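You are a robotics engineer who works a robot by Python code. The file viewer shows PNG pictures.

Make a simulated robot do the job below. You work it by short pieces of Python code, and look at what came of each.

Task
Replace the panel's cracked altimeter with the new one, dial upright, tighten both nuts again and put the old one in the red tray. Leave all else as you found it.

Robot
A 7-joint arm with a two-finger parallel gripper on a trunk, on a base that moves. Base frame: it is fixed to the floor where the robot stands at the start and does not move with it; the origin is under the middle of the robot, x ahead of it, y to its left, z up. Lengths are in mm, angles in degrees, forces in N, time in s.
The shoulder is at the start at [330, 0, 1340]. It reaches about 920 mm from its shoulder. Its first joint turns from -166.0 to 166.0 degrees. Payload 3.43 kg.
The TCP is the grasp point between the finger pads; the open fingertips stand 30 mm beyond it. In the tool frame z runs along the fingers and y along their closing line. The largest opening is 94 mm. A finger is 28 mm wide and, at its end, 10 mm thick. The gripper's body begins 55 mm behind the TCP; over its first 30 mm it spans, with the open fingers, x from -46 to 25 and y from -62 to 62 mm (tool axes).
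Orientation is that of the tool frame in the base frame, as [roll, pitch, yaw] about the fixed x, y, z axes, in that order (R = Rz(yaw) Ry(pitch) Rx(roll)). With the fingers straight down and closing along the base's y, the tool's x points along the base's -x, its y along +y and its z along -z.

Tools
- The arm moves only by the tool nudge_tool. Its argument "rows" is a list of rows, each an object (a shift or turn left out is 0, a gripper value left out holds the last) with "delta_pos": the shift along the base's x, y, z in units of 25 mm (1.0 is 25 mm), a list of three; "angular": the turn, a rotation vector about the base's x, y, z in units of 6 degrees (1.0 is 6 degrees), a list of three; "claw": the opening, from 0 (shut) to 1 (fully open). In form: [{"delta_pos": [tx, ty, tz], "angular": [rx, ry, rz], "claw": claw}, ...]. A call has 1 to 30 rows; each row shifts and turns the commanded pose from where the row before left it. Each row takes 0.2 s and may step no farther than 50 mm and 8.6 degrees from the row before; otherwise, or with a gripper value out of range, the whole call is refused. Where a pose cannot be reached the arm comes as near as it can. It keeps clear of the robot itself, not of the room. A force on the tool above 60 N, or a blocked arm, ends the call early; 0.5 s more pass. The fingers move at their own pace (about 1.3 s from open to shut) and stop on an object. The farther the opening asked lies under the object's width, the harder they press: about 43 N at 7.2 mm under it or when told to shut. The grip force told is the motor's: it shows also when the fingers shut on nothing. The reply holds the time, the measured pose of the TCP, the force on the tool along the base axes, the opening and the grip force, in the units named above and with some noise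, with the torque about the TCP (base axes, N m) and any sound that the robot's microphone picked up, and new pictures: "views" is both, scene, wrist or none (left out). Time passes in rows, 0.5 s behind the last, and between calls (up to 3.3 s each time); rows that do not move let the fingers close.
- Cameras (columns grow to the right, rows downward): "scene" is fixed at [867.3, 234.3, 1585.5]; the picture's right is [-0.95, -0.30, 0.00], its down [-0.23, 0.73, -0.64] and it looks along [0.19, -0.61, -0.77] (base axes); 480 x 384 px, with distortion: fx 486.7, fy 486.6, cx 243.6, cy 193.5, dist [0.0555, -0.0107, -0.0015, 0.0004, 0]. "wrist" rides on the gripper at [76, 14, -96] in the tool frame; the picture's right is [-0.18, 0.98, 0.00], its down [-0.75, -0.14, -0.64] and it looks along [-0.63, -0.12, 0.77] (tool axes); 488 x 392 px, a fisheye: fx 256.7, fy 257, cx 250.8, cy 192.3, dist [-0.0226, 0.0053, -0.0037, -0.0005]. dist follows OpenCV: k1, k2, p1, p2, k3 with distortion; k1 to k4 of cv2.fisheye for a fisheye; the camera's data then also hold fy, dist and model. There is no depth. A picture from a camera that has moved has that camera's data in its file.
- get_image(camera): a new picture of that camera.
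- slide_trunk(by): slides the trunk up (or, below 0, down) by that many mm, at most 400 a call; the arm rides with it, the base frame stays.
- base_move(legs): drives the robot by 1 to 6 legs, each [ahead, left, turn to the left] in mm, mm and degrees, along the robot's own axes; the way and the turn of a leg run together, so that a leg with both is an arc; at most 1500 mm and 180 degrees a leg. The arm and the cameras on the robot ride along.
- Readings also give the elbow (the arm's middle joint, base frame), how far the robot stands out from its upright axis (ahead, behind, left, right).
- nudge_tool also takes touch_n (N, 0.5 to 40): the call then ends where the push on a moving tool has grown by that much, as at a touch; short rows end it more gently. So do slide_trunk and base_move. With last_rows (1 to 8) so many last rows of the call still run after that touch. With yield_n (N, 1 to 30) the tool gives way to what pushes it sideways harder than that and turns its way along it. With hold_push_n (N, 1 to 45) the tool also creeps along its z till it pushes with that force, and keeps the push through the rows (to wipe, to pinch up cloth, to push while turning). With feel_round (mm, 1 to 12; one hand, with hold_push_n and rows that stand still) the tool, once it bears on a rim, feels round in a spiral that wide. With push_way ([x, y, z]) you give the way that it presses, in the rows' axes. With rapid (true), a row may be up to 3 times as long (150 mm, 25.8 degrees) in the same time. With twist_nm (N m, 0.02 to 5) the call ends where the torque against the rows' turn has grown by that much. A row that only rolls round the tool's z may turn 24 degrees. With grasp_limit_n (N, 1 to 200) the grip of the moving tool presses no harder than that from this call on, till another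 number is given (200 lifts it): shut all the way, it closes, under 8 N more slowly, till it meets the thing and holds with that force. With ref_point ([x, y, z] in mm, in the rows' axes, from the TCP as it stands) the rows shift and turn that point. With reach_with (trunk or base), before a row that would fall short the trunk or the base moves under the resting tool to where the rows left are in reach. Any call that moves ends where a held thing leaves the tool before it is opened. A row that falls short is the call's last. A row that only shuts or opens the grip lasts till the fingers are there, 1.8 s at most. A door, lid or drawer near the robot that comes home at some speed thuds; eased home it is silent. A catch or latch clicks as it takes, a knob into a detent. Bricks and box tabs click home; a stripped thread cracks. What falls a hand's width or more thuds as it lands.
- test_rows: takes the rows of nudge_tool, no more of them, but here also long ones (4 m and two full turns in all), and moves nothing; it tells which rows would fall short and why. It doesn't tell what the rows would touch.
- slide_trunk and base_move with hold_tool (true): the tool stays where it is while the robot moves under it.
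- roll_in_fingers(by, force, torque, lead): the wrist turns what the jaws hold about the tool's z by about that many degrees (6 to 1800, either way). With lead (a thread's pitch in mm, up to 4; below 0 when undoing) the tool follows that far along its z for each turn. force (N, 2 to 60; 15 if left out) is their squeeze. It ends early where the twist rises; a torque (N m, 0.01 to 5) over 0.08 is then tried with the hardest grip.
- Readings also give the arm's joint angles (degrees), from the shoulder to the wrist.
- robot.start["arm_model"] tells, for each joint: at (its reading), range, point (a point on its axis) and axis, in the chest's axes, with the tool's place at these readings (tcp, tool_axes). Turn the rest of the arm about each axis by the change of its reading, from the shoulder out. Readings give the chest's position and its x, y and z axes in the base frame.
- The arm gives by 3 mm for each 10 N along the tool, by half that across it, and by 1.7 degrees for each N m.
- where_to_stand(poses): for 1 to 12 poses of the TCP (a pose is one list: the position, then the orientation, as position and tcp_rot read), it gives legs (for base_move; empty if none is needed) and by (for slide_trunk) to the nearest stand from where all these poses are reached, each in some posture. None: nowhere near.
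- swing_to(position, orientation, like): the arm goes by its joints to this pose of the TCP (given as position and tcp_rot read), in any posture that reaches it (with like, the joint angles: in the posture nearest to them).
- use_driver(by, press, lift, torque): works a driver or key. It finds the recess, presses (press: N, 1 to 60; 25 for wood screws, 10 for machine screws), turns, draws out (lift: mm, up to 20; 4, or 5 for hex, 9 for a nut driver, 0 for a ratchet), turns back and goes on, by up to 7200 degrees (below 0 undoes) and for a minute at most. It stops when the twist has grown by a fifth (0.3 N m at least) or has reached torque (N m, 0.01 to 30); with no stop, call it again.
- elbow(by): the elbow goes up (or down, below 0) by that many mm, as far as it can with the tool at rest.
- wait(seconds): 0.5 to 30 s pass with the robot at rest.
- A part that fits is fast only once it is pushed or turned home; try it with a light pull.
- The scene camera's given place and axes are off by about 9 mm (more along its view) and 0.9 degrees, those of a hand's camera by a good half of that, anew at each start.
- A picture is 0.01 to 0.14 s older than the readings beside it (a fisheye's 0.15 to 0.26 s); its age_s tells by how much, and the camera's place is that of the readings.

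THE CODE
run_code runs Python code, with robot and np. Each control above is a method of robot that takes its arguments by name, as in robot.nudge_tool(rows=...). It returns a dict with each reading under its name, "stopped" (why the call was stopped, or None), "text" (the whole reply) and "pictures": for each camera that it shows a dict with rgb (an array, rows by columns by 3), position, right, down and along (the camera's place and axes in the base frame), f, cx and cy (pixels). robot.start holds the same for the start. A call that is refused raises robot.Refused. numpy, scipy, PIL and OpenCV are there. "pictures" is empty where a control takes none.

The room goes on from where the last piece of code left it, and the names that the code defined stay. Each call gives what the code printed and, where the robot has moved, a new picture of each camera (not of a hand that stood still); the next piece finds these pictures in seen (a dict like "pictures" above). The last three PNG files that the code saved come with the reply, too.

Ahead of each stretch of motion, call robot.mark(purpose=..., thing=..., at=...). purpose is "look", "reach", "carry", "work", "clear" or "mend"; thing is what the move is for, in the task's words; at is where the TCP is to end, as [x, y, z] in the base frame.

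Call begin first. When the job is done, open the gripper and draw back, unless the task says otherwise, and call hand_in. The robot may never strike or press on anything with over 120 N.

Request:
begin()

```text
The code runs in /workdir/runs/start0.
clock: 0.0
position: [579.6, -324.4, 1065.0]
tcp_rot: [-179.9, 0.1, -179.9]
ft_force: [0.8, 0.9, 0.2]
ft_torque: [0.0, 0.01, 0.0]
gripper_width: 94.1
finger_force: 0.0
joint angles: [-3.5, 68.1, 83.0, 109.6, -71.2, -103.4, -102.5]
elbow: [679.6, -17.1, 1204.4]
trunk travel left (down, up): [-535.0, 75.0]
robot x, y, heading: [-2.4, -0.9, -0.1]
stands out: [751.0, 450.0, 290.0, 387.0]
chest position: [330.4, 0.7, 1339.1]
chest axes: [[1.0, 0.0, -0.0002], [0.0, 1.0, 0.0], [0.0002, 0.0, 1.0]]
at 0 s; pictures: scene, wrist
```

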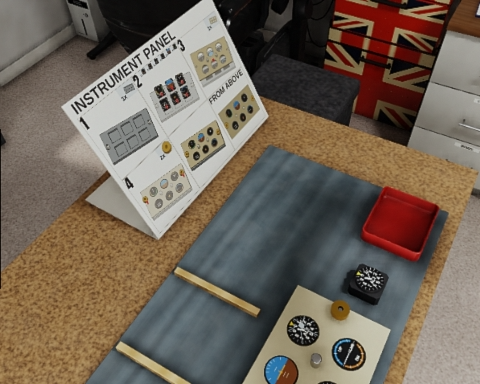

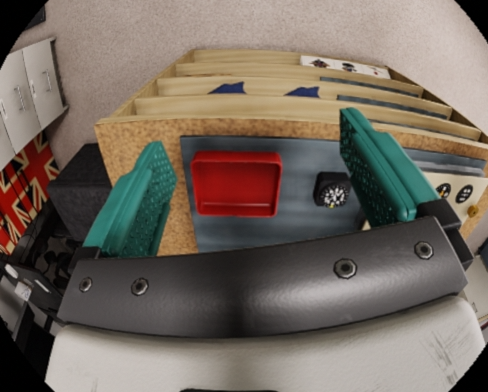

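```python
from PIL import Image
import cv2
print(robot.start.keys())
for k,v in robot.start.items():
    if k not in('pictures',): print(k, v)
for c,p in robot.start['pictures'].items():
    print(c,{k:v for k,v in p.items() if k!='rgb'})
def save(img,name,box=None,s=3):
    im=Image.fromarray(np.asarray(img).astype(np.uint8))
    if box: im=im.crop(box)
    im=im.resize((int(im.width*s),int(im.height*s)),Image.LANCZOS); im.save(name)
S0=robot.start['pictures']['scene']; W0=robot.start['pictures']['wrist']
save(S0['rgb'],'a.png',(50,0,290,250),5)
save(S0['rgb'],'b.png',(220,170,480,384),5)
save(W0['rgb'],'c.png',None,3)
```

```text
dict_keys(['stopped', 'text', 'clock', 'position', 'tcp_rot', 'ft_force', 'ft_torque', 'gripper_width', 'finger_force', 'joint angles', 'elbow', 'trunk travel left (down, up)', 'robot x, y, heading', 'stands out', 'chest position', 'chest axes', 'pictures', 'arm_model'])
stopped None
text clock: 0.0
position: [579.6, -324.4, 1065.0]
tcp_rot: [-179.9, 0.1, -179.9]
ft_force: [0.8, 0.9, 0.2]
ft_torque: [0.0, 0.01, 0.0]
gripper_width: 94.1
finger_force: 0.0
joint angles: [-3.5, 68.1, 83.0, 109.6, -71.2, -103.4, -102.5]
elbow: [679.6, -17.1, 1204.4]
trunk travel left (down, up): [-535.0, 75.0]
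robot x, y, heading: [-2.4, -0.9, -0.1]
stands out: [751.0, 450.0, 290.0, 387.0]
chest position: [330.4, 0.7, 1339.1]
chest axes: [[1.0, 0.0, -0.0002], [0.0, 1.0, 0.0], [0.0002, 0.0, 1.0]]
clock 0.0
position [579.6, -324.4, 1065.0]
tcp_rot [-179.9, 0.1, -179.9]
ft_force [0.8, 0.9, 0.2]
ft_torque [0.0, 0.01, 0.0]
gripper_width 94.1
finger_force 0.0
joint angles [-3.5, 68.1, 83.0, 109.6, -71.2, -103.4, -102.5]
elbow [679.6, -17.1, 1204.4]
trunk travel left (down, up) [-535.0, 75.0]
robot x, y, heading [-2.4, -0.9, -0.1]
stands out [751.0, 450.0, 290.0, 387.0]
chest position [330.4, 0.7, 1339.1]
chest axes [[1.0, 0.0, -0.0002], [0.0, 1.0, 0.0], [0.0002, 0.0, 1.0]]
arm_model {'at': [-3.53, 68.1, 83.01, 109.6, -71.2, -103.39, -102.5], 'range': [[-164.0, 164.0], [-66.0, 124.0], [-147.0, 147.0], [2.0, 147.0], [-164.0, 164.0], [-115.0, 115.0], [-172.0, 172.0]], 'point': [[-0.3, 0.0, 100.3], [-0.3, 0.0, 0.3], [102.8, 6.4, -41.2], [347.3, -15.8, -133.8], [359.2, -126.3, -121.2], [249.1, -324.8, -69.4], [249.1, -324.8, -139.4]], 'axis': [[0.0002, 0.0, -1.0], [0.0616, -0.9981, 0.0], [0.9261, 0.0571, -0.3728], [-0.3619, -0.1443, -0.921], [-0.2104, -0.9498, 0.2314], [-0.9763, 0.2163, -0.0002], [0.0002, 0.0001, -1.0]], 'slides': [False, False, False, False, False, False, False], 'tcp': [249.1, -324.8, -274.4], 'tool_axes': [[-1.0, -0.0001, -0.0002], [-0.0001, 1.0, 0.0001], [0.0002, 0.0001, -1.0]]}
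scene {'position': array([ 867.3,  234.3, 1585.5]), 'right': array([-0.9536, -0.3012,  0.    ]), 'down': array([-0.2309,  0.7311, -0.642 ]), 'along': array([ 0.1934, -0.6122, -0.7667]), 'f': 486.7, 'cx': 243.6, 'cy': 193.5, 'fy': 486.6, 'dist': array([ 0.0555, -0.0107, -0.0015,  0.0004,  0.    ]), 'model': 'radial', 'age_s': 0.091}
wrist {'position': array([ 503.4, -312. , 1160.9]), 'right': array([1.835e-01, 9.830e-01, 5.000e-04]), 'down': array([ 0.7536, -0.1411,  0.642 ]), 'along': array([ 0.6311, -0.1174, -0.7667]), 'f': 256.7, 'cx': 250.8, 'cy': 192.3, 'fy': 257.0, 'dist': array([-0.0226,  0.0053, -0.0037, -0.0005]), 'model': 'fisheye', 'age_s': 0.24}
at 0 s; pictures: a.png, b.png, c.png
```

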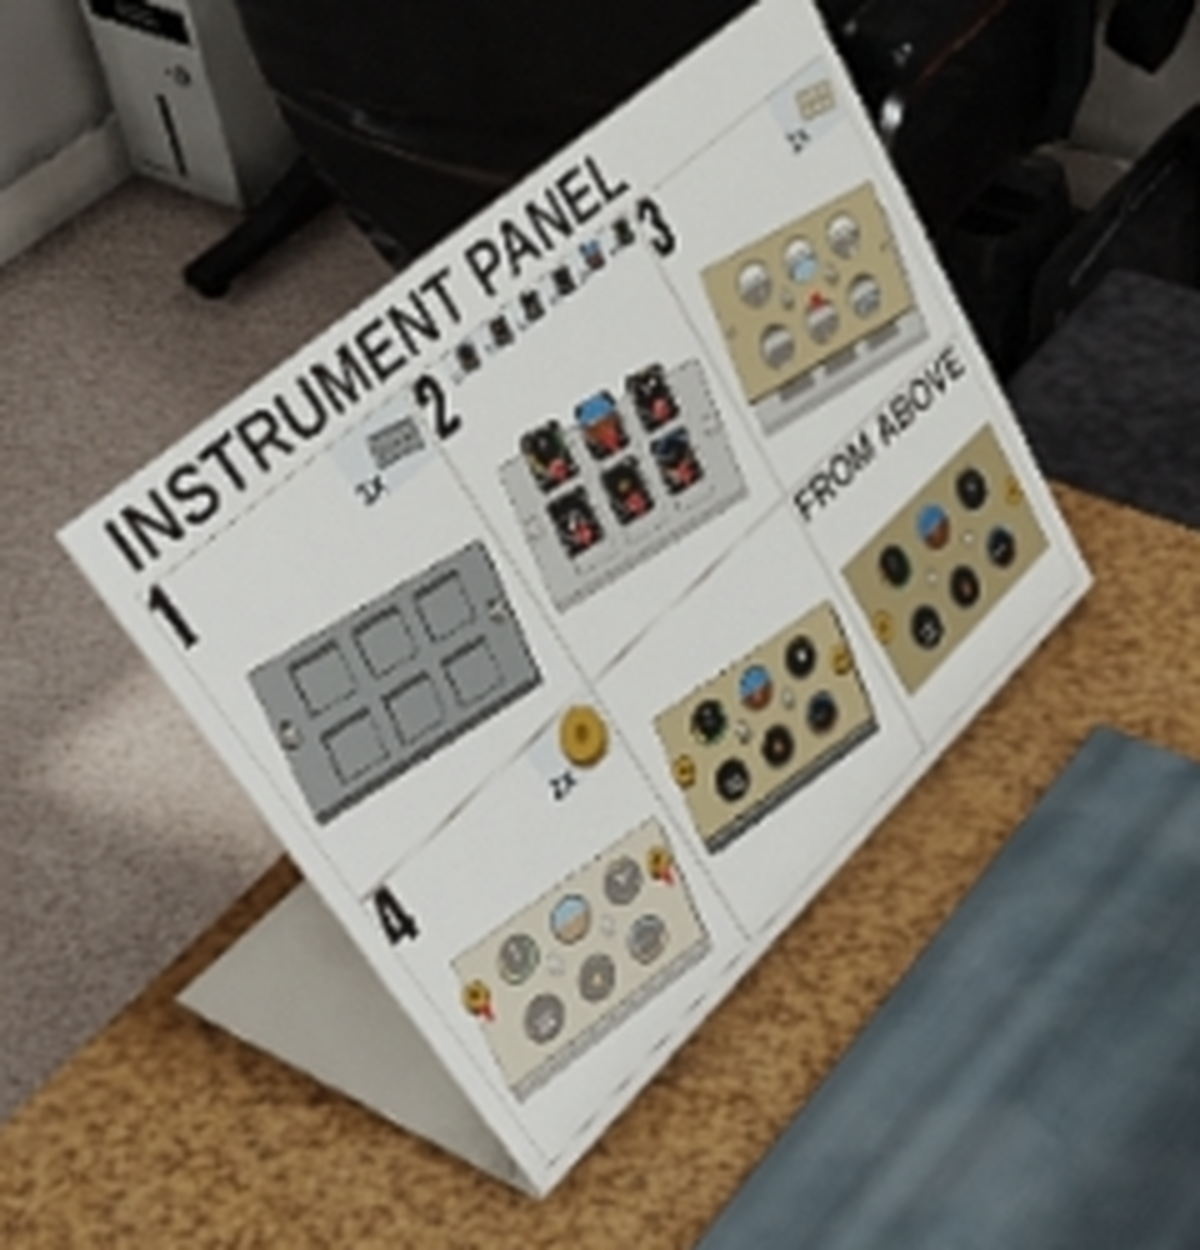

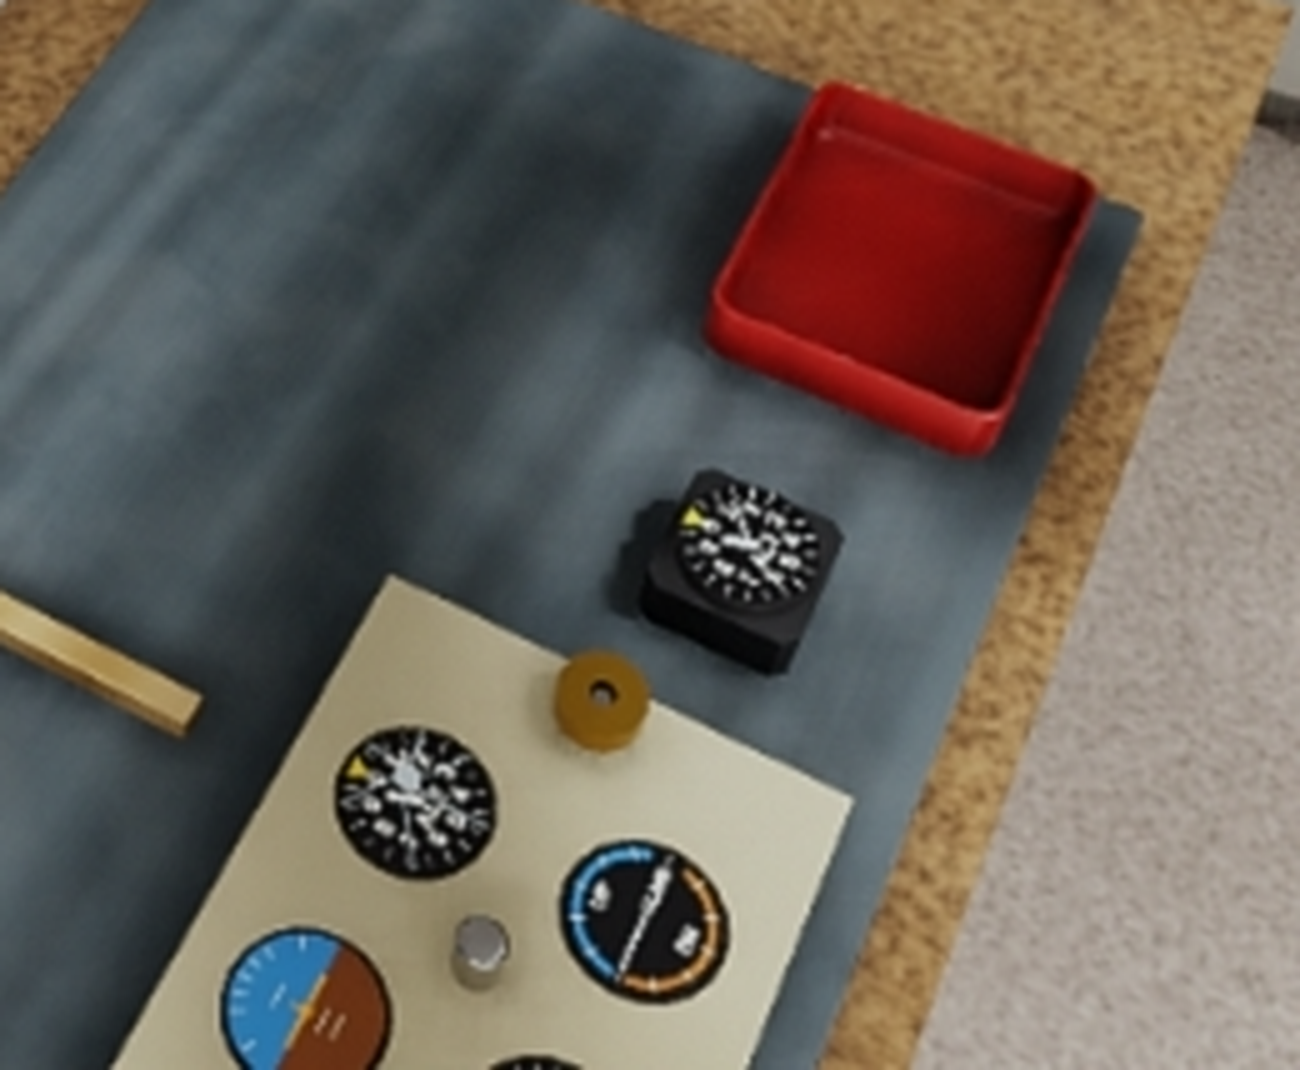

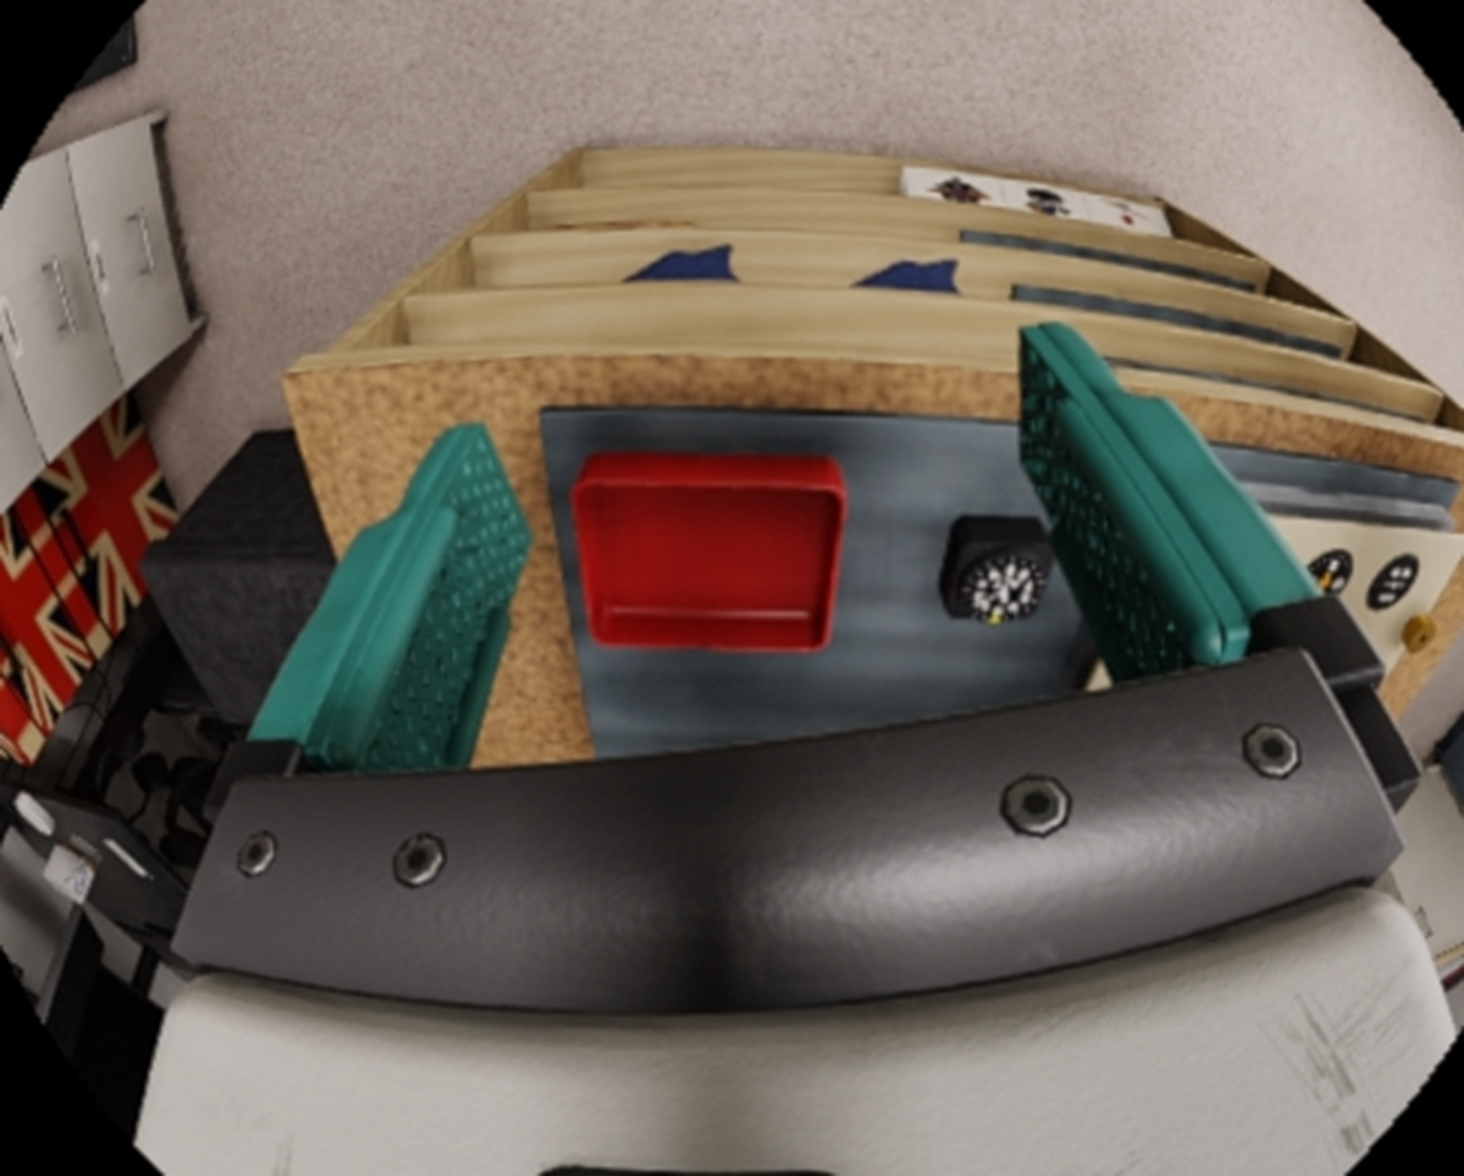

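```python
from scipy.spatial.transform import Rotation as Rot
from scipy.optimize import least_squares
def Kof(p): return np.array([[p['f'],0,p['cx']],[0,p.get('fy',p['f']),p['cy']],[0,0,1.]])
def Rof(p):
    M=np.array([p['right'],p['down'],p['along']],float).T
    u,s,vt=np.linalg.svd(M); return u@vt
def ray(p,uv):
    pts=np.array(uv,float).reshape(-1,1,2)
    if p['model']=='fisheye':
        x=(pts[:,0,0]-p['cx'])/p['f']; y=(pts[:,0,1]-p['cy'])/p['fy']
        td=np.hypot(x,y); th=td.copy(); k=p['dist']
        for _ in range(30):
            th=td/(1+k[0]*th**2+k[1]*th**4+k[2]*th**6+k[3]*th**8)
        d=np.stack([np.sin(th)*x/np.maximum(td,1e-9),np.sin(th)*y/np.maximum(td,1e-9),np.cos(th)],1)
    else:
        n=cv2.undistortPoints(pts,Kof(p),np.array(p['dist'],float)).reshape(-1,2)
        d=np.c_[n,np.ones(len(n))]; d/=np.linalg.norm(d,axis=1)[:,None]
    return (Rof(p)@d.T).T
def proj(p,P):
    P=np.array(P,float).reshape(-1,3); c=(P-np.array(p['position']))@Rof(p)
    if p['model']=='fisheye':
        r=np.hypot(c[:,0],c[:,1]); th=np.arctan2(r,c[:,2]); k=p['dist']
        td=th*(1+k[0]*th**2+k[1]*th**4+k[2]*th**6+k[3]*th**8)
        return np.c_[p['cx']+p['f']*td*c[:,0]/np.maximum(r,1e-9),p['cy']+p['fy']*td*c[:,1]/np.maximum(r,1e-9)]
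    return cv2.projectPoints(c,np.zeros(3),np.zeros(3),Kof(p),np.array(p['dist'],float))[0].reshape(-1,2)
def onz(p,uv,z):
    d=ray(p,uv); o=np.array(p['position'],float)
    return o+d*((z-o[2])/d[:,2])[:,None]
def tri(obs):
    A=np.zeros((3,3));b=np.zeros(3)
    for p,uv in obs:
        d=ray(p,uv)[0]; M=np.eye(3)-np.outer(d,d); A+=M; b+=M@np.array(p['position'],float)
    X=np.linalg.solve(A,b)
    return X,[np.round(proj(p,X)[0]-np.array(uv),1) for p,uv in obs]
np.set_printoptions(precision=1,suppress=True)
sb=lambda x,y:(220+x/5-.5,170+y/5-.5)
wc=lambda x,y:(x/3-.5,y/3-.5)
for n,a,b in [('mat corner',sb(1142,212),wc(541,407)),('table corner',sb(1293,8),wc(284,375)),('alt centre',sb(748,545),wc(1003,588)),('alt yellow',sb(693,519),wc(994,618)),('tray rim near-left',sb(1000,415),wc(842,480)),('tray rim far-left',sb(712,295),wc(830,648))]:
    print(n,tri([(S0,a),(W0,b)]))
```

```text
mat corner (array([ 659. , -455.6,  812.3]), [array([0.6, 1.7]), array([-1.3,  1.8])])
table corner (array([ 600.6, -607.4,  798. ]), [array([-0., -0.]), array([ 0., -0.])])
alt centre (array([ 789.3, -229.2,  856.1]), [array([1., 2.]), array([-1.3,  1.8])])
alt yellow (array([ 809.1, -233.6,  857.2]), [array([0.7, 1.5]), array([-1. ,  1.3])])
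tray rim near-left (array([ 710.8, -310.5,  850.8]), [array([1.5, 2.9]), array([-2.2,  3.1])])
tray rim far-left (array([ 816.8, -329. ,  855.8]), [array([0.6, 2.2]), array([-1.5,  2. ])])
at 0 s; pictures: none, as the robot has not moved
```

```python
def ortho(p,z,x0,x1,y0,y1,s=2.,grid=50):
    # picture: up=+x, left=+y
    xs=np.arange(x1,x0,-1/s); ys=np.arange(y1,y0,-1/s)
    X,Y=np.meshgrid(xs,ys,indexing='ij'); P=np.c_[X.ravel(),Y.ravel(),np.full(X.size,z)]
    uv=proj(p,P).reshape(len(xs),len(ys),2).astype(np.float32)
    im=cv2.remap(np.asarray(p['rgb']).astype(np.uint8),uv[...,0],uv[...,1],cv2.INTER_CUBIC)
    if grid:
        ov=im.copy()
        for x in np.arange(np.ceil(x0/grid)*grid,x1,grid):
            r=int(round((x1-x)*s)); cv2.line(ov,(0,r),(im.shape[1],r),(0,255,0),1)
        for y in np.arange(np.ceil(y0/grid)*grid,y1,grid):
            c=int(round((y1-y)*s)); cv2.line(ov,(c,0),(c,im.shape[0]),(0,255,0),1)
        im=cv2.addWeighted(im,.7,ov,.3,0)
        for x in np.arange(np.ceil(x0/grid)*grid,x1,grid):
            cv2.putText(im,str(int(x)),(2,int((x1-x)*s)-2),0,.4,(255,255,0),1)
        for y in np.arange(np.ceil(y0/grid)*grid,y1,grid):
            cv2.putText(im,str(int(y)),(int((y1-y)*s)+2,12),0,.4,(255,255,0),1)
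    return im
save(ortho(S0,855,600,1300,-550,250,1.5),'a.png',None,1)
save(ortho(W0,855,600,1300,-550,250,1.5),'b.png',None,1)
for n,uv in [('nutR',sb(603,692)),('post',sb(483,941)),('old',sb(416,803)),('c1',sb(391,575)),('c2',sb(853,797))]:
    print(n,onz(S0,uv,860),onz(S0,uv,880))
print(onz(W0,wc(1422,633),880))
```

```text
nutR [[ 828.6 -161.6  860. ]] [[ 829.7 -150.7  880. ]]
post [[848.7 -69.7 860. ]] [[849.2 -61.3 880. ]]
old [[ 877.7 -106.2  860. ]] [[877.4 -96.8 880. ]]
c1 [[ 903.7 -182.3  860. ]] [[ 902.7 -170.8  880. ]]
c2 [[ 748.2 -150.1  860. ]] [[ 751.5 -139.5  880. ]]
[[875.2 114.3 880. ]]
at 0 s; pictures: a.png, b.png
```

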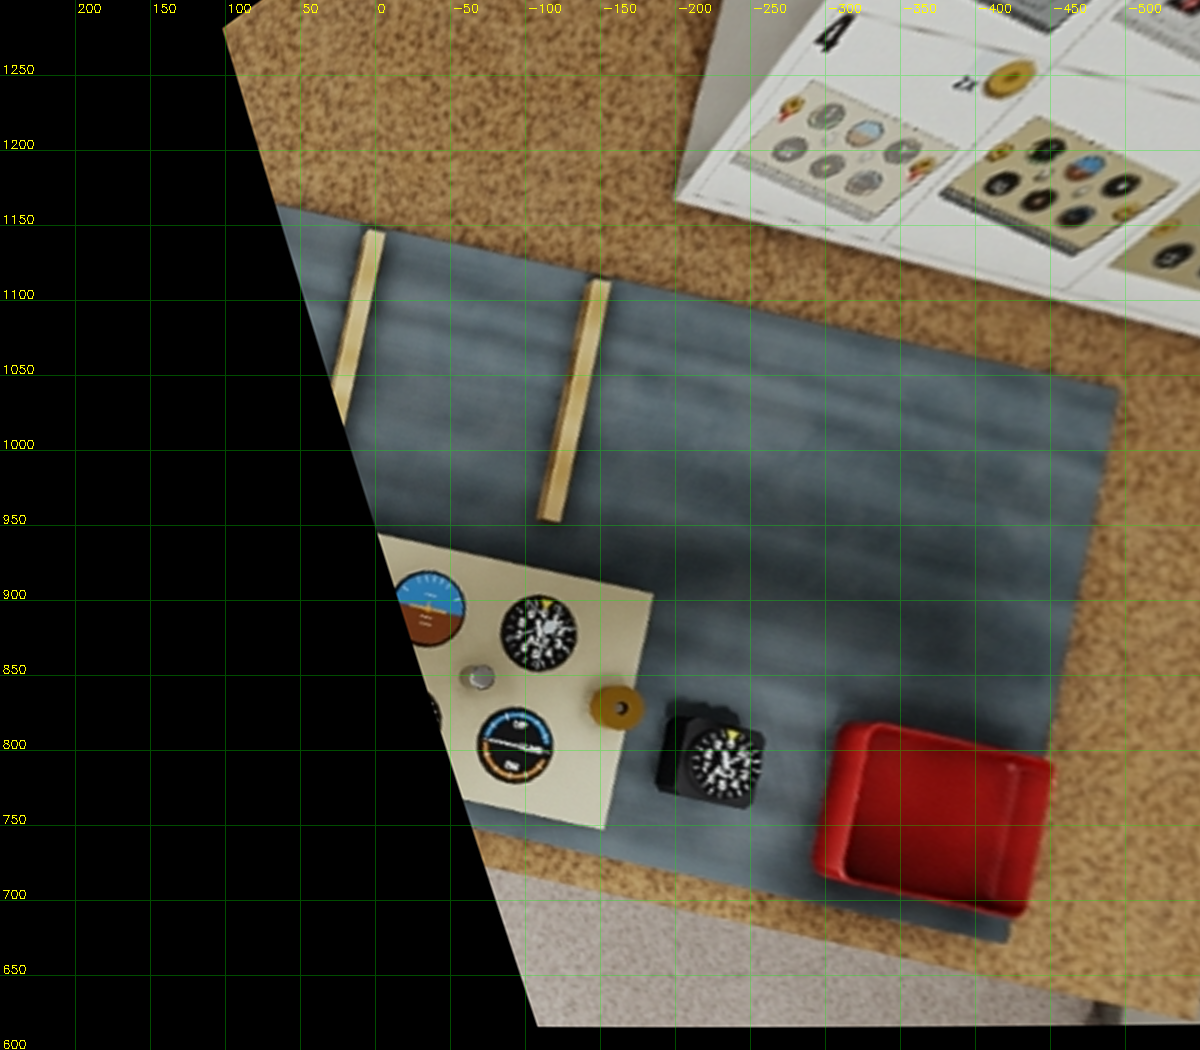

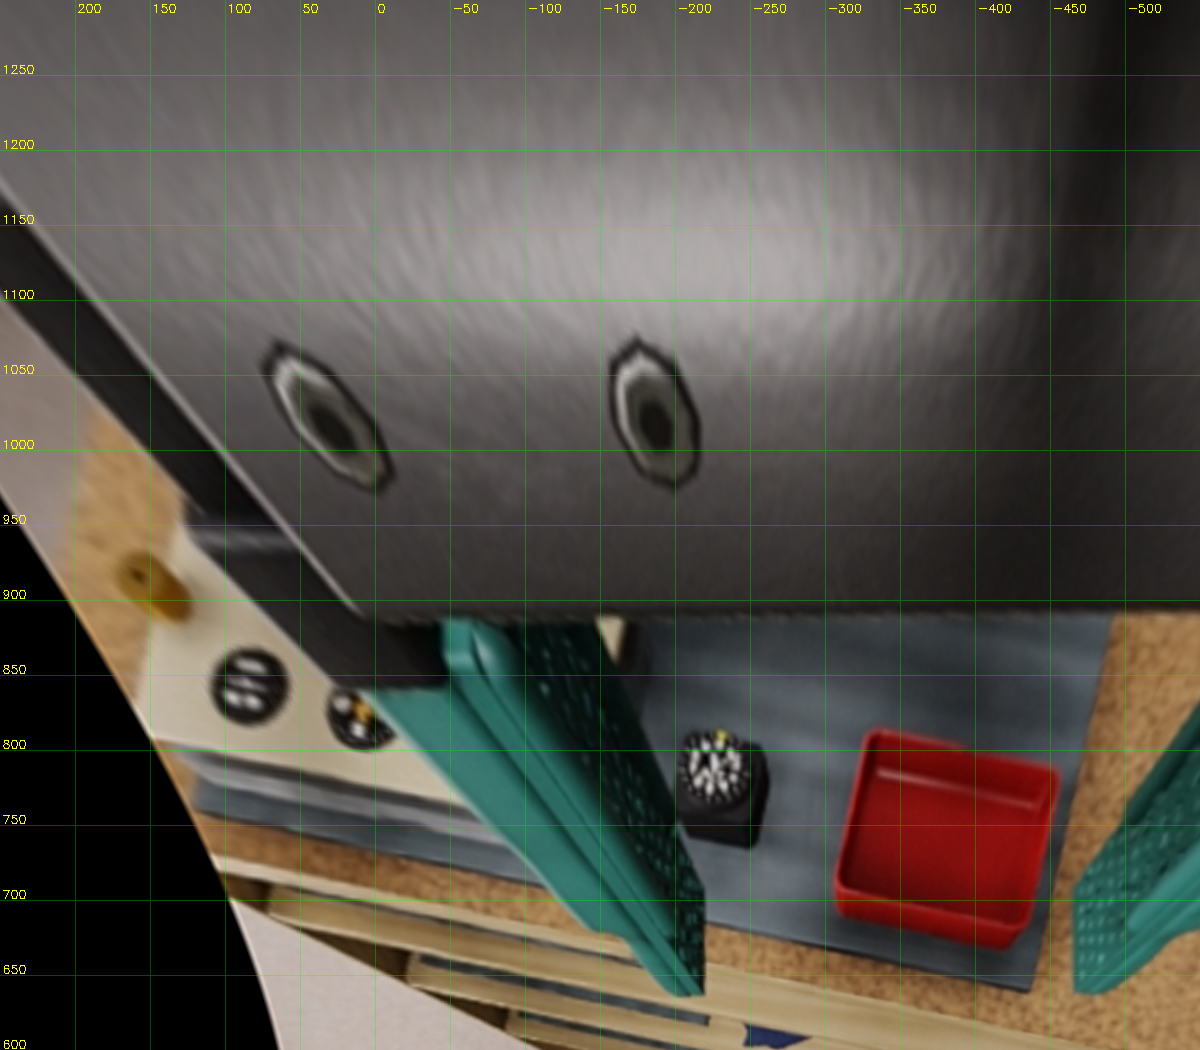

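```python
o=[180,0,168]
poses=[[829,-150,890]+o,[882,105,890]+o,[850,-62,890]+o,[850,-62,990]+o,[1060,-120,865]+o,[1060,-120,950]+o,[877,-100,865]+o,[789,-229,850]+o,[755,-370,860]+o,[755,-370,960]+o,[900,-260,845]+o,[882,105,980]+o]
print(robot.where_to_stand(poses=poses))
print(robot.where_to_stand(poses=poses[:4]+poses[6:]))
```

```text
{'stopped': None, 'text': 'legs: [[225.0, -75.0, 0.0]]\nby: 0.0', 'legs': [[225.0, -75.0, 0.0]], 'by': 0.0, 'pictures': {}}
{'stopped': None, 'text': 'legs: [[150.0, 0.0, 0.0]]\nby: 0.0', 'legs': [[150.0, 0.0, 0.0]], 'by': 0.0, 'pictures': {}}
at 0 s; pictures: scene, wrist
```

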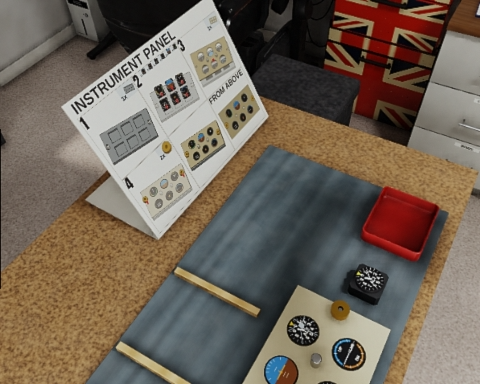

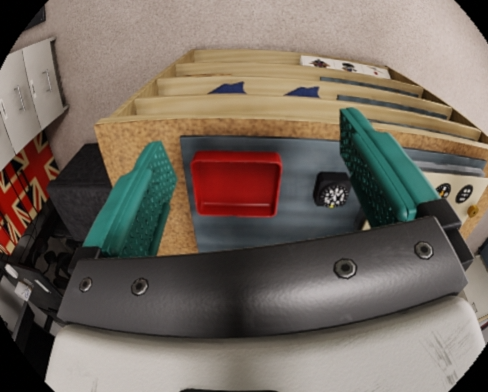

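```python
print(proj(W0,[[450,-290,300],[450,0,300],[450,290,300],[400,0,300],[400,290,300],[350,290,300]]))
print(onz(W0,[wc(284,375),wc(600,355),wc(900,360),wc(1450,445)],818))
print(onz(W0,[wc(580,150),wc(1160,198)],0))
AM=robot.start['arm_model']
def fk(q,chest):
    R=np.eye(3); t=np.zeros(3); pts=[]
    for i in range(7):
        a=np.array(AM['axis'][i]);p=np.array(AM['point'][i]); a=a/np.linalg.norm(a)
        pts.append(R@p+t+chest)
        Ri=Rot.from_rotvec(a*np.radians(q[i]-AM['at'][i])).as_matrix()
        t=t+R@(p-Ri@p); R=R@Ri
    return R@np.array(AM['tcp'])+t+chest, R@np.array(AM['tool_axes']).T, np.array(pts)
lo,hi=np.array(AM['range']).T
def ik(pos,rpy,chest,q0):
    Rt=Rot.from_euler('xyz',rpy,degrees=True).as_matrix()
    def f(q):
        p,R,_=fk(q,chest); return np.r_[p-pos,Rot.from_matrix(R@Rt.T).as_rotvec()*500,(q-q0)*0.02]
    r=least_squares(f,np.clip(q0,lo+1,hi-1),bounds=(lo,hi)); return r.x,np.linalg.norm(r.fun[:6])
q0=np.array(AM['at'])
for chest in ([555,-75,1339],[500,0,1250],[480,0,1200],[450,0,1200]):
    print(chest)
    for P in poses:
        q,e=ik(np.array(P[:3],float),P[3:],np.array(chest,float),q0); print('  ',P[:3],q,round(e,1),fk(q,np.array(chest))[2][3])
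```

```text
[[254.5  -1.3]
 [343.8  -7.7]
 [416.6  -1.1]
 [341.7 -21.4]
 [415.3 -13.6]
 [413.7 -25.8]]
[[ 595.3 -591.2  818. ]
 [ 633.3 -411.9  818. ]
 [ 662.8 -269.4  818. ]
 [ 755.4  142.9  818. ]]
[[ 603.2 -590.8    0. ]
 [ 793.9  300.6    0. ]]
[555, -75, 1339]
   [829, -150, 890] [-46.2  74.2 122.4 118.8 -59.1 -71.3 -70.4] 0.0 [ 820.6  157.  1218.9]
   [882, 105, 890] [-80.3  79.5 120.7 103.2 -71.  -63.5 -18.3] 0.0 [ 647.1  275.8 1252.9]
   [850, -62, 890] [-58.9  79.5 125.3 116.7 -62.5 -64.8 -55.4] 0.0 [ 767.4  218.2 1250.7]
   [850, -62, 990] [-65.6  80.  109.9 126.5 -69.9 -80.5 -52.3] 0.0 [ 736.6  241.2 1262.1]
   [1060, -120, 865] [-38.7  63.3  98.   72.7 -66.1 -75.4 -27. ] 0.0 [ 834.8  101.7 1167.8]
   [1060, -120, 950] [-40.9  68.5  93.   81.8 -69.  -84.2 -30.5] 0.0 [ 839.7  122.1 1201.5]
   [877, -100, 865] [-52.4  74.1 122.8 109.3 -62.  -66.3 -55.6] 0.0 [ 794.1  184.1 1218.4]
   [789, -229, 850] [-32.1  66.4 123.3 114.7 -53.2 -73.1 -83.4] 0.0 [ 852.6   74.7 1172.2]
   [755, -370, 860] [ -9.2  56.8 108.2 104.2 -53.2 -83.1 -90.8] 0.0 [ 860.7  -61.7 1126.6]
   [755, -370, 960] [ -8.5  61.8  98.6 114.2 -60.9 -94.2 -94.9] 0.0 [ 881.   -63.8 1159.1]
   [900, -260, 845] [-28.9  62.4 110.5  95.3 -59.5 -74.5 -63.7] 0.0 [ 854.3   50.4 1156. ]
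   [882, 105, 980] [-85.8  80.2 107.5 111.7 -74.1 -77.7 -17.1] 0.0 [ 616.8  285.1 1265.1]
[500, 0, 1250]
   [829, -150, 890] [-37.   69.8 100.8 114.2 -67.2 -88.9 -67.4] 0.0 [ 798.   178.7 1115.6]
   [882, 105, 890] [-71.9  76.1 103.3 107.4 -72.6 -81.9 -26.4] 0.0 [ 645.8  328.9 1152.7]
   [850, -62, 890] [-50.9  73.2 103.6 115.2 -69.  -85.4 -55.2] 0.0 [ 750.4  250.8 1134.9]
   [850, -62, 990] [ -50.5   73.    87.5  120.2  -76.4 -100.5  -56.1] 0.0 [ 754.8  250.2 1143.5]
   [1060, -120, 865] [-25.   68.4  86.1  64.6 -68.8 -84.3 -28. ] 0.0 [ 829.1  112.2 1116.3]
   [1060, -120, 950] [-26.1  74.   81.6  70.4 -72.1 -92.3 -30.7] 0.0 [ 837.6  124.5 1153.3]
   [877, -100, 865] [-43.4  70.3 102.7 106.9 -67.4 -84.2 -54.9] 0.0 [ 776.5  211.5 1117.4]
   [789, -229, 850] [-23.5  65.1 102.7 109.9 -62.4 -87.5 -77.9] 0.0 [ 819.9   99.  1086.8]
   [755, -370, 860] [  1.7  62.4  91.7  95.2 -62.3 -90.9 -85.1] 0.0 [ 826.7  -47.1 1077.3]
   [755, -370, 960] [  2.9  69.1  83.7 100.8 -70.4 -99.7 -88.9] 0.0 [ 845.6  -54.9 1122.1]
   [900, -260, 845] [-16.8  64.8  93.5  87.6 -64.9 -85.8 -60.5] 0.0 [ 830.9   61.1 1090.2]
   [882, 105, 980] [-72.6  75.2  88.9 112.  -76.6 -96.5 -26.5] 0.0 [ 642.9  331.2 1156.3]
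[480, 0, 1200]
   [829, -150, 890] [-36.3  70.8  92.7 113.8 -71.3 -95.3 -65.1] 0.0 [ 783.7  176.9 1076.4]
   [882, 105, 890] [-70.4  75.1  94.  106.6 -74.6 -90.5 -24.7] 0.0 [ 635.1  324.5 1102.2]
   [850, -62, 890] [-50.2  72.9  94.5 114.6 -72.6 -93.1 -52.6] 0.0 [ 734.9  247.8 1088.3]
   [850, -62, 990] [ -47.4   73.6   78.5  117.   -80.1 -107.4  -54.5] 0.0 [ 749.1  238.7 1103. ]
   [1060, -120, 865] [-23.3  72.2  82.3  62.6 -70.7 -88.4 -26.3] 0.0 [ 820.2  106.5 1091.6]
   [1060, -120, 950] [-23.9  78.   77.8  66.3 -74.  -96.  -28.3] 0.0 [ 827.9  113.9 1130.7]
   [877, -100, 865] [-42.7  71.1  94.9 106.7 -70.6 -90.9 -52.6] 0.0 [ 762.3  210.  1077.4]
   [789, -229, 850] [-23.4  67.2  95.8 110.8 -66.7 -92.9 -75.9] 0.0 [ 807.1  101.3 1053.3]
   [755, -370, 860] [  1.4  66.2  87.4  96.1 -66.5 -94.8 -83.9] 0.0 [ 818.9  -45.7 1052.2]
   [755, -370, 960] [   3.1   73.3   79.2   99.5  -74.9 -103.   -87.2] 0.0 [ 834.7  -55.8 1100.6]
   [900, -260, 845] [-16.3  68.   88.7  87.6 -68.  -90.3 -58.9] 0.0 [ 820.7   60.8 1062.2]
   [882, 105, 980] [ -68.8   75.    79.7  109.   -78.8 -104.3  -25.5] 0.0 [ 644.6  322.3 1110.8]
[450, 0, 1200]
   [829, -150, 890] [-35.4  70.8  91.  108.4 -71.5 -95.  -60.4] 0.0 [ 757.   172.2 1077.9]
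   [882, 105, 890] [-66.7  74.3  91.8 100.7 -74.2 -91.1 -22.1] 0.0 [ 625.2  312.9 1098.7]
   [850, -62, 890] [-48.2  72.5  92.5 108.9 -72.6 -93.3 -48.5] 0.0 [ 712.9  238.6 1087. ]
   [850, -62, 990] [ -45.8   74.5   78.   111.2  -79.3 -106.5  -50.3] 0.0 [ 726.8  232.  1108.4]
   [1060, -120, 865] [-19.   73.1  80.3  52.5 -70.8 -87.2 -20.6] 0.0 [ 799.2   81.1 1098.5]
   [1060, -120, 950] [-20.   79.1  76.9  56.7 -73.7 -94.7 -22.7] 0.0 [ 806.1   90.8 1138.5]
   [877, -100, 865] [-40.8  70.9  92.8 100.8 -70.7 -90.9 -48.3] 0.0 [ 739.   200.3 1077. ]
   [789, -229, 850] [-23.4  67.6  94.2 106.  -67.3 -92.3 -70.9] 0.0 [ 778.3  101.6 1056.2]
   [755, -370, 860] [  0.7  67.   86.6  92.  -67.1 -93.9 -79.1] 0.0 [ 791.6  -41.3 1057.3]
   [755, -370, 960] [   2.    74.    78.8   95.4  -74.8 -102.2  -82.2] 0.0 [ 806.9  -49.2 1105.1]
   [900, -260, 845] [-14.9  68.5  87.1  81.4 -68.4 -89.6 -54.1] 0.0 [ 793.7   52.7 1066.3]
   [882, 105, 980] [ -65.2   75.7   79.1  103.   -78.2 -103.5  -23. ] 0.0 [ 634.6  312.5 1115.5]
at 0 s; pictures: none, as the robot has not moved
```

```python
def show(r,keys=('stopped','clock','position','tcp_rot','ft_force','ft_torque','gripper_width','finger_force','joint angles')):
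    known=set(robot.start.keys())
    print({k:r[k] for k in r if k in keys or k not in known})
robot.mark(purpose='reach',thing='instrument panel',at=[780,-375,1065])
r=robot.base_move(legs=[[200,-50,0]])
print(r['text'])
```

```text
clock: 2.2
position: [779.7, -372.4, 1064.9]
tcp_rot: [-179.9, 0.0, -179.8]
ft_force: [0.1, 0.4, 0.3]
ft_torque: [0.0, -0.01, 0.0]
gripper_width: 94.1
finger_force: 0.1
joint angles: [-3.5, 68.1, 83.0, 109.6, -71.2, -103.4, -102.5]
elbow: [878.1, -63.3, 1204.1]
trunk travel left (down, up): [-535.0, 75.0]
robot x, y, heading: [200.8, -50.9, -0.1]
stands out: [751.0, 449.0, 325.0, 387.0]
chest position: [529.9, -49.1, 1339.4]
chest axes: [[1.0, 0.0015, -0.0005], [-0.0015, 1.0, 0.0002], [0.0005, -0.0002, 1.0]]
at 2 s; pictures: scene, wrist
```

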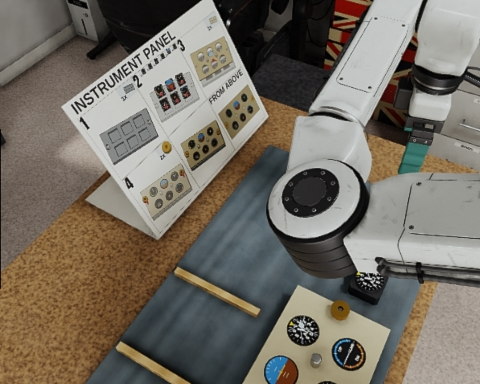

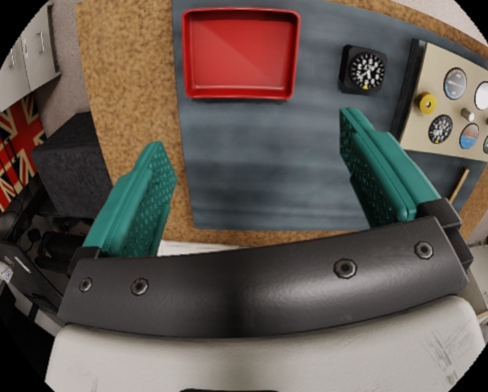

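```python
g=robot.get_image(camera='wrist'); print(g['text']); print({k:v for k,v in g['pictures']['wrist'].items() if k!='rgb'})
def snap(cam='wrist',n=4):
    ps=[robot.get_image(camera=cam) for _ in range(n)]
    p=dict(ps[0]['pictures'][cam])
    for k in ('position','right','down','along'): p[k]=np.mean([q['pictures'][cam][k] for q in ps],0)
    p['rgb']=np.mean([q['pictures'][cam]['rgb'].astype(float) for q in ps],0).round().astype(np.uint8)
    if 'position' in ps[0]:
        p['tcp']=np.mean([q['position'] for q in ps],0)
        p['R']=Rot.from_euler('xyz',[q['tcp_rot'] for q in ps],degrees=True).mean().as_matrix()
    return p
W1=snap(); print(W1.keys())
save(W1['rgb'],'a.png',(320,20,488,200),7)
```

```text
taken
{'position': array([ 704.4, -359.5, 1160.1]), 'right': array([0.2, 1. , 0. ]), 'down': array([ 0.8, -0.1,  0.6]), 'along': array([ 0.6, -0.1, -0.8]), 'f': 256.7, 'cx': 250.8, 'cy': 192.3, 'fy': 257.0, 'dist': array([-0.,  0., -0., -0.]), 'model': 'fisheye', 'age_s': 0.242}
dict_keys(['position', 'right', 'down', 'along', 'f', 'cx', 'cy', 'fy', 'dist', 'model', 'age_s', 'rgb'])
at 2 s; pictures: a.png
```

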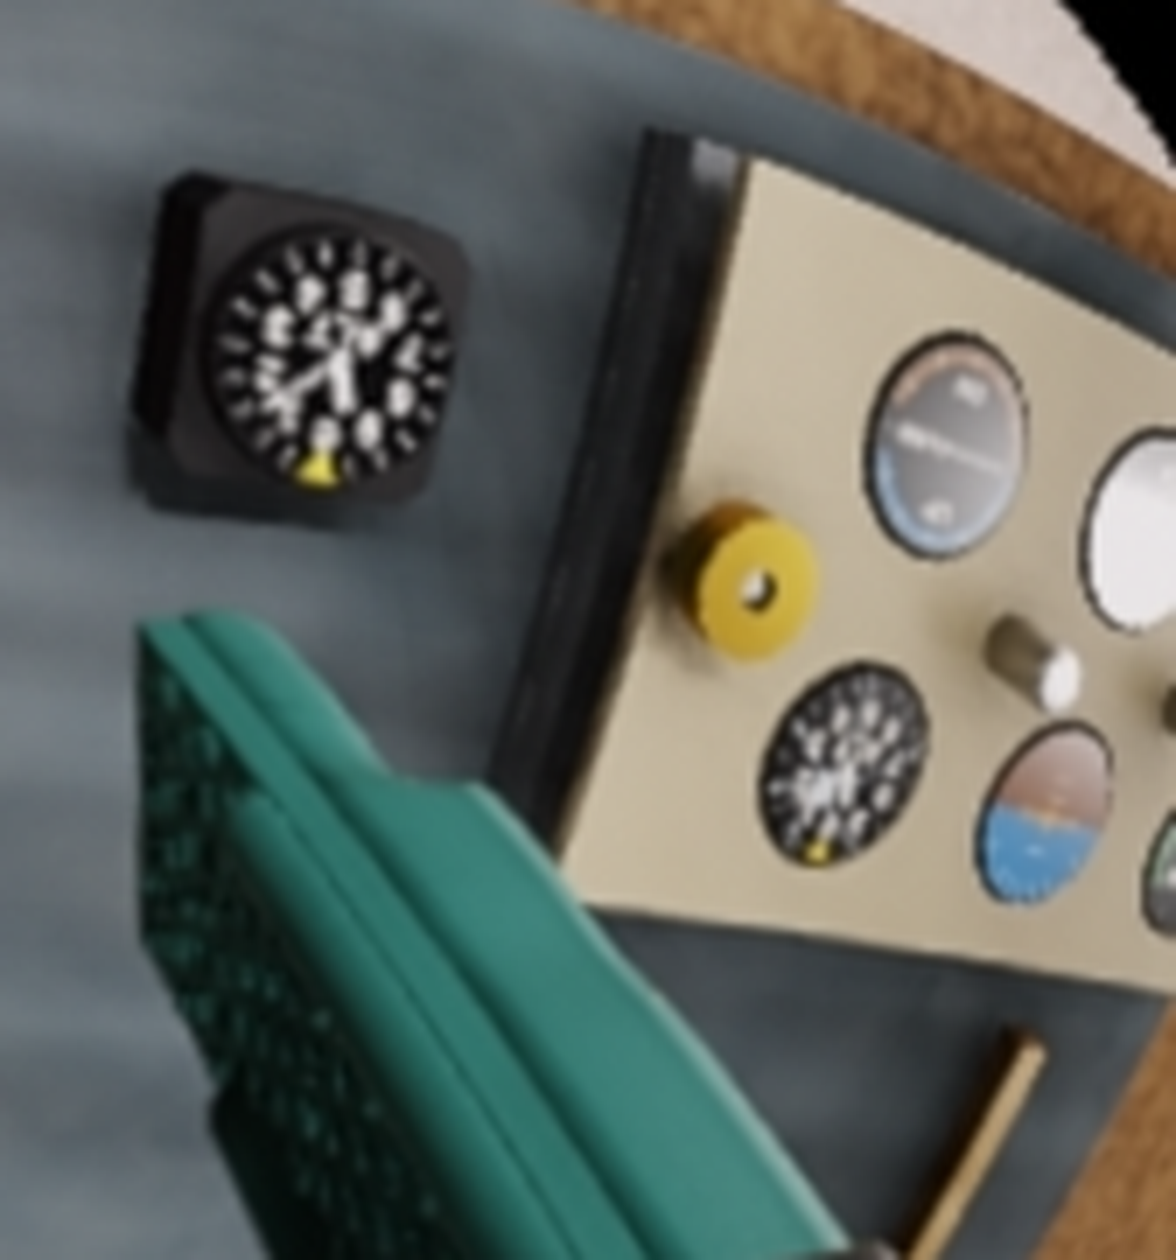

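```python
w1=lambda x,y:(320+x/7-.5,20+y/7-.5)
for n,a,b in [('nutR',sb(603,692),w1(758,591)),('post',sb(483,941),w1(1060,679)),('old',sb(416,803),w1(843,764)),('vsi',sb(644,921),w1(947,445)),('c2',sb(853,797),w1(752,155)),('new',sb(748,545),w1(338,362)),('att',sb(306,1010),w1(1045,813))]:
    print(n,tri([(S0,a),(W1,b)]))
print(tri([(W0,wc(1003,588)),(W1,w1(338,362))]))
ps=[robot.get_image(camera='wrist')['pictures']['wrist'] for _ in range(6)]
with np.printoptions(precision=4):
    for p in ps: print(p['position'],p['right'],p['along'])
print(np.abs(ps[0]['rgb'].astype(float)-ps[1]['rgb']).mean())
```

```text
nutR (array([ 827.1, -146.6,  885.1]), [array([1.7, 1.2]), array([-0.7,  2.1])])
post (array([846.1, -55.9, 889.5]), [array([2.1, 1.6]), array([-0.7,  2.1])])
old (array([ 875.2, -101.1,  868.5]), [array([1.3, 1.1]), array([-0.5,  1.5])])
vsi (array([801.2, -85.1, 869.9]), [array([2.1, 1.3]), array([-0.6,  2.1])])
c2 (array([ 745.7, -143.8,  870.3]), [array([2.7, 1.3]), array([-0.6,  2.9])])
new (array([ 788.8, -228.8,  860.1]), [array([1.7, 1.1]), array([-0.6,  2.3])])
att (array([891.1, -28.4, 870.3]), [array([1.6, 1.4]), array([-0.6,  1.6])])
(array([ 786.9, -226.4,  855.3]), [array([0.3, 0.1]), array([-0.4, -0.1])])
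[ 704.4 -359.5 1160.1] [0.1825 0.9832 0.0002] [ 0.6294 -0.1167 -0.7683]
[ 704.4 -359.5 1160.1] [0.1825 0.9832 0.0002] [ 0.6294 -0.1167 -0.7683]
[ 704.4 -359.5 1160.1] [0.1825 0.9832 0.0002] [ 0.6294 -0.1167 -0.7683]
[ 704.4 -359.5 1160.1] [0.1825 0.9832 0.0002] [ 0.6294 -0.1167 -0.7683]
[ 704.4 -359.5 1160.1] [0.1825 0.9832 0.0002] [ 0.6294 -0.1167 -0.7683]
[ 704.4 -359.5 1160.1] [0.1825 0.9832 0.0002] [ 0.6294 -0.1167 -0.7683]
1.8392508642801382
at 2 s; pictures: none, as the robot has not moved
```

```python
def Rz(yaw): return Rot.from_euler('xyz',[180,0,yaw],degrees=True)
ST={'r':r}
LOG=[]
def upd(r):
    ST['r']=r; LOG.append({k:v for k,v in r.items() if k!='pictures'}); return r
def cur():
    r=ST['r']; return np.array(r['position'],float),Rot.from_euler('xyz',r['tcp_rot'],degrees=True)
def bez(C,t):
    C=[np.array(c,float) for c in C]
    from math import comb
    n=len(C)-1
    return sum(comb(n,i)*((1-t)**(n-i)*t**i)[:,None]*C[i] for i in range(n+1))
def plan(P,R=None,w=None,via=(),step=35.,rstep=7.,p0=None,R0=None,nmin=2,wfrom=0.,rwin=(0,1)):
    a,b=cur()
    p0=a if p0 is None else np.array(p0,float); R0=b if R0 is None else R0
    if R is None: R=R0
    pts=bez([p0,*via,P],np.linspace(0,1,400)); s=np.r_[0,np.cumsum(np.linalg.norm(np.diff(pts,axis=0),axis=1))]
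    rv=(R*R0.inv()).as_rotvec(degrees=True)
    n=int(max(nmin,np.ceil(s[-1]*1.5/step),np.ceil(np.linalg.norm(rv)*1.5/rstep/(rwin[1]-rwin[0]))))
    n=min(n,30)
    t=np.linspace(0,1,n+1); u=3*t**2-2*t**3
    Q=np.stack([np.interp(u*s[-1],s,pts[:,k]) for k in range(3)],1)
    ur=np.clip((u-rwin[0])/(rwin[1]-rwin[0]),0,1)
    rows=[]
    for i in range(n):
        d={'delta_pos':((Q[i+1]-Q[i])/25).tolist(),'angular':(rv*(ur[i+1]-ur[i])/6).tolist()}
        if w is not None and u[i+1]>=wfrom: d['claw']=float(np.clip(w/94.,0,1))
        rows.append(d)
    return rows
def go(P,R=None,w=None,via=(),step=35.,rstep=7.,p0=None,R0=None,nmin=2,wfrom=0.,rwin=(0,1),**kw):
    r=upd(robot.nudge_tool(rows=plan(P,R,w,via,step,rstep,p0,R0,nmin,wfrom,rwin),**kw)); show(r); return r
V={}
def view(name,n=4):
    p=snap('wrist',n); p['tcp'],R=cur(); p['R']=R.as_matrix(); p['w']=ST['r']['gripper_width']; V[name]=p; return p
for nm,p,rr in (('W0',W0,robot.start),('W1',W1,r)):
    p['tcp']=np.array(rr['position']); p['R']=Rot.from_euler('xyz',rr['tcp_rot'],degrees=True).as_matrix(); p['w']=rr['gripper_width']; V[nm]=p
    with np.printoptions(precision=4): print(p['R'].T@(p['position']-p['tcp']),'\n',p['R'].T@Rof(p))
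robot.mark(purpose='reach',thing='right nut',at=[827,-147,901])
go([826,-147,965],Rz(168),w=54,via=[[815,-190,1050]])
W2=view('W2'); save(W2['rgb'],'a.png',None,3)
```

```text
[ 76.0107  12.3653 -96.0545] 
 [[-0.1852 -0.7545 -0.6296]
 [ 0.9827 -0.1435 -0.1172]
 [-0.0019 -0.6404  0.768 ]]
[ 75.2545  12.9966 -95.2228] 
 [[-0.1859 -0.7549 -0.629 ]
 [ 0.9826 -0.1441 -0.1175]
 [-0.0019 -0.6399  0.7685]]
{'stopped': None, 'clock': 5.0, 'position': [825.9, -148.6, 966.0], 'tcp_rot': [-179.9, -0.2, 167.9], 'ft_force': [0.9, 0.5, -0.6], 'ft_torque': [-0.01, 0.01, -0.01], 'gripper_width': 54.2, 'finger_force': 0.1, 'joint angles': [-46.4, 71.3, 107.7, 121.9, -65.0, -85.6, -67.3], "joints allow a turn about the tool's z of": [260.0, -120.0]}
at 5 s; pictures: scene, wrist, a.png
```

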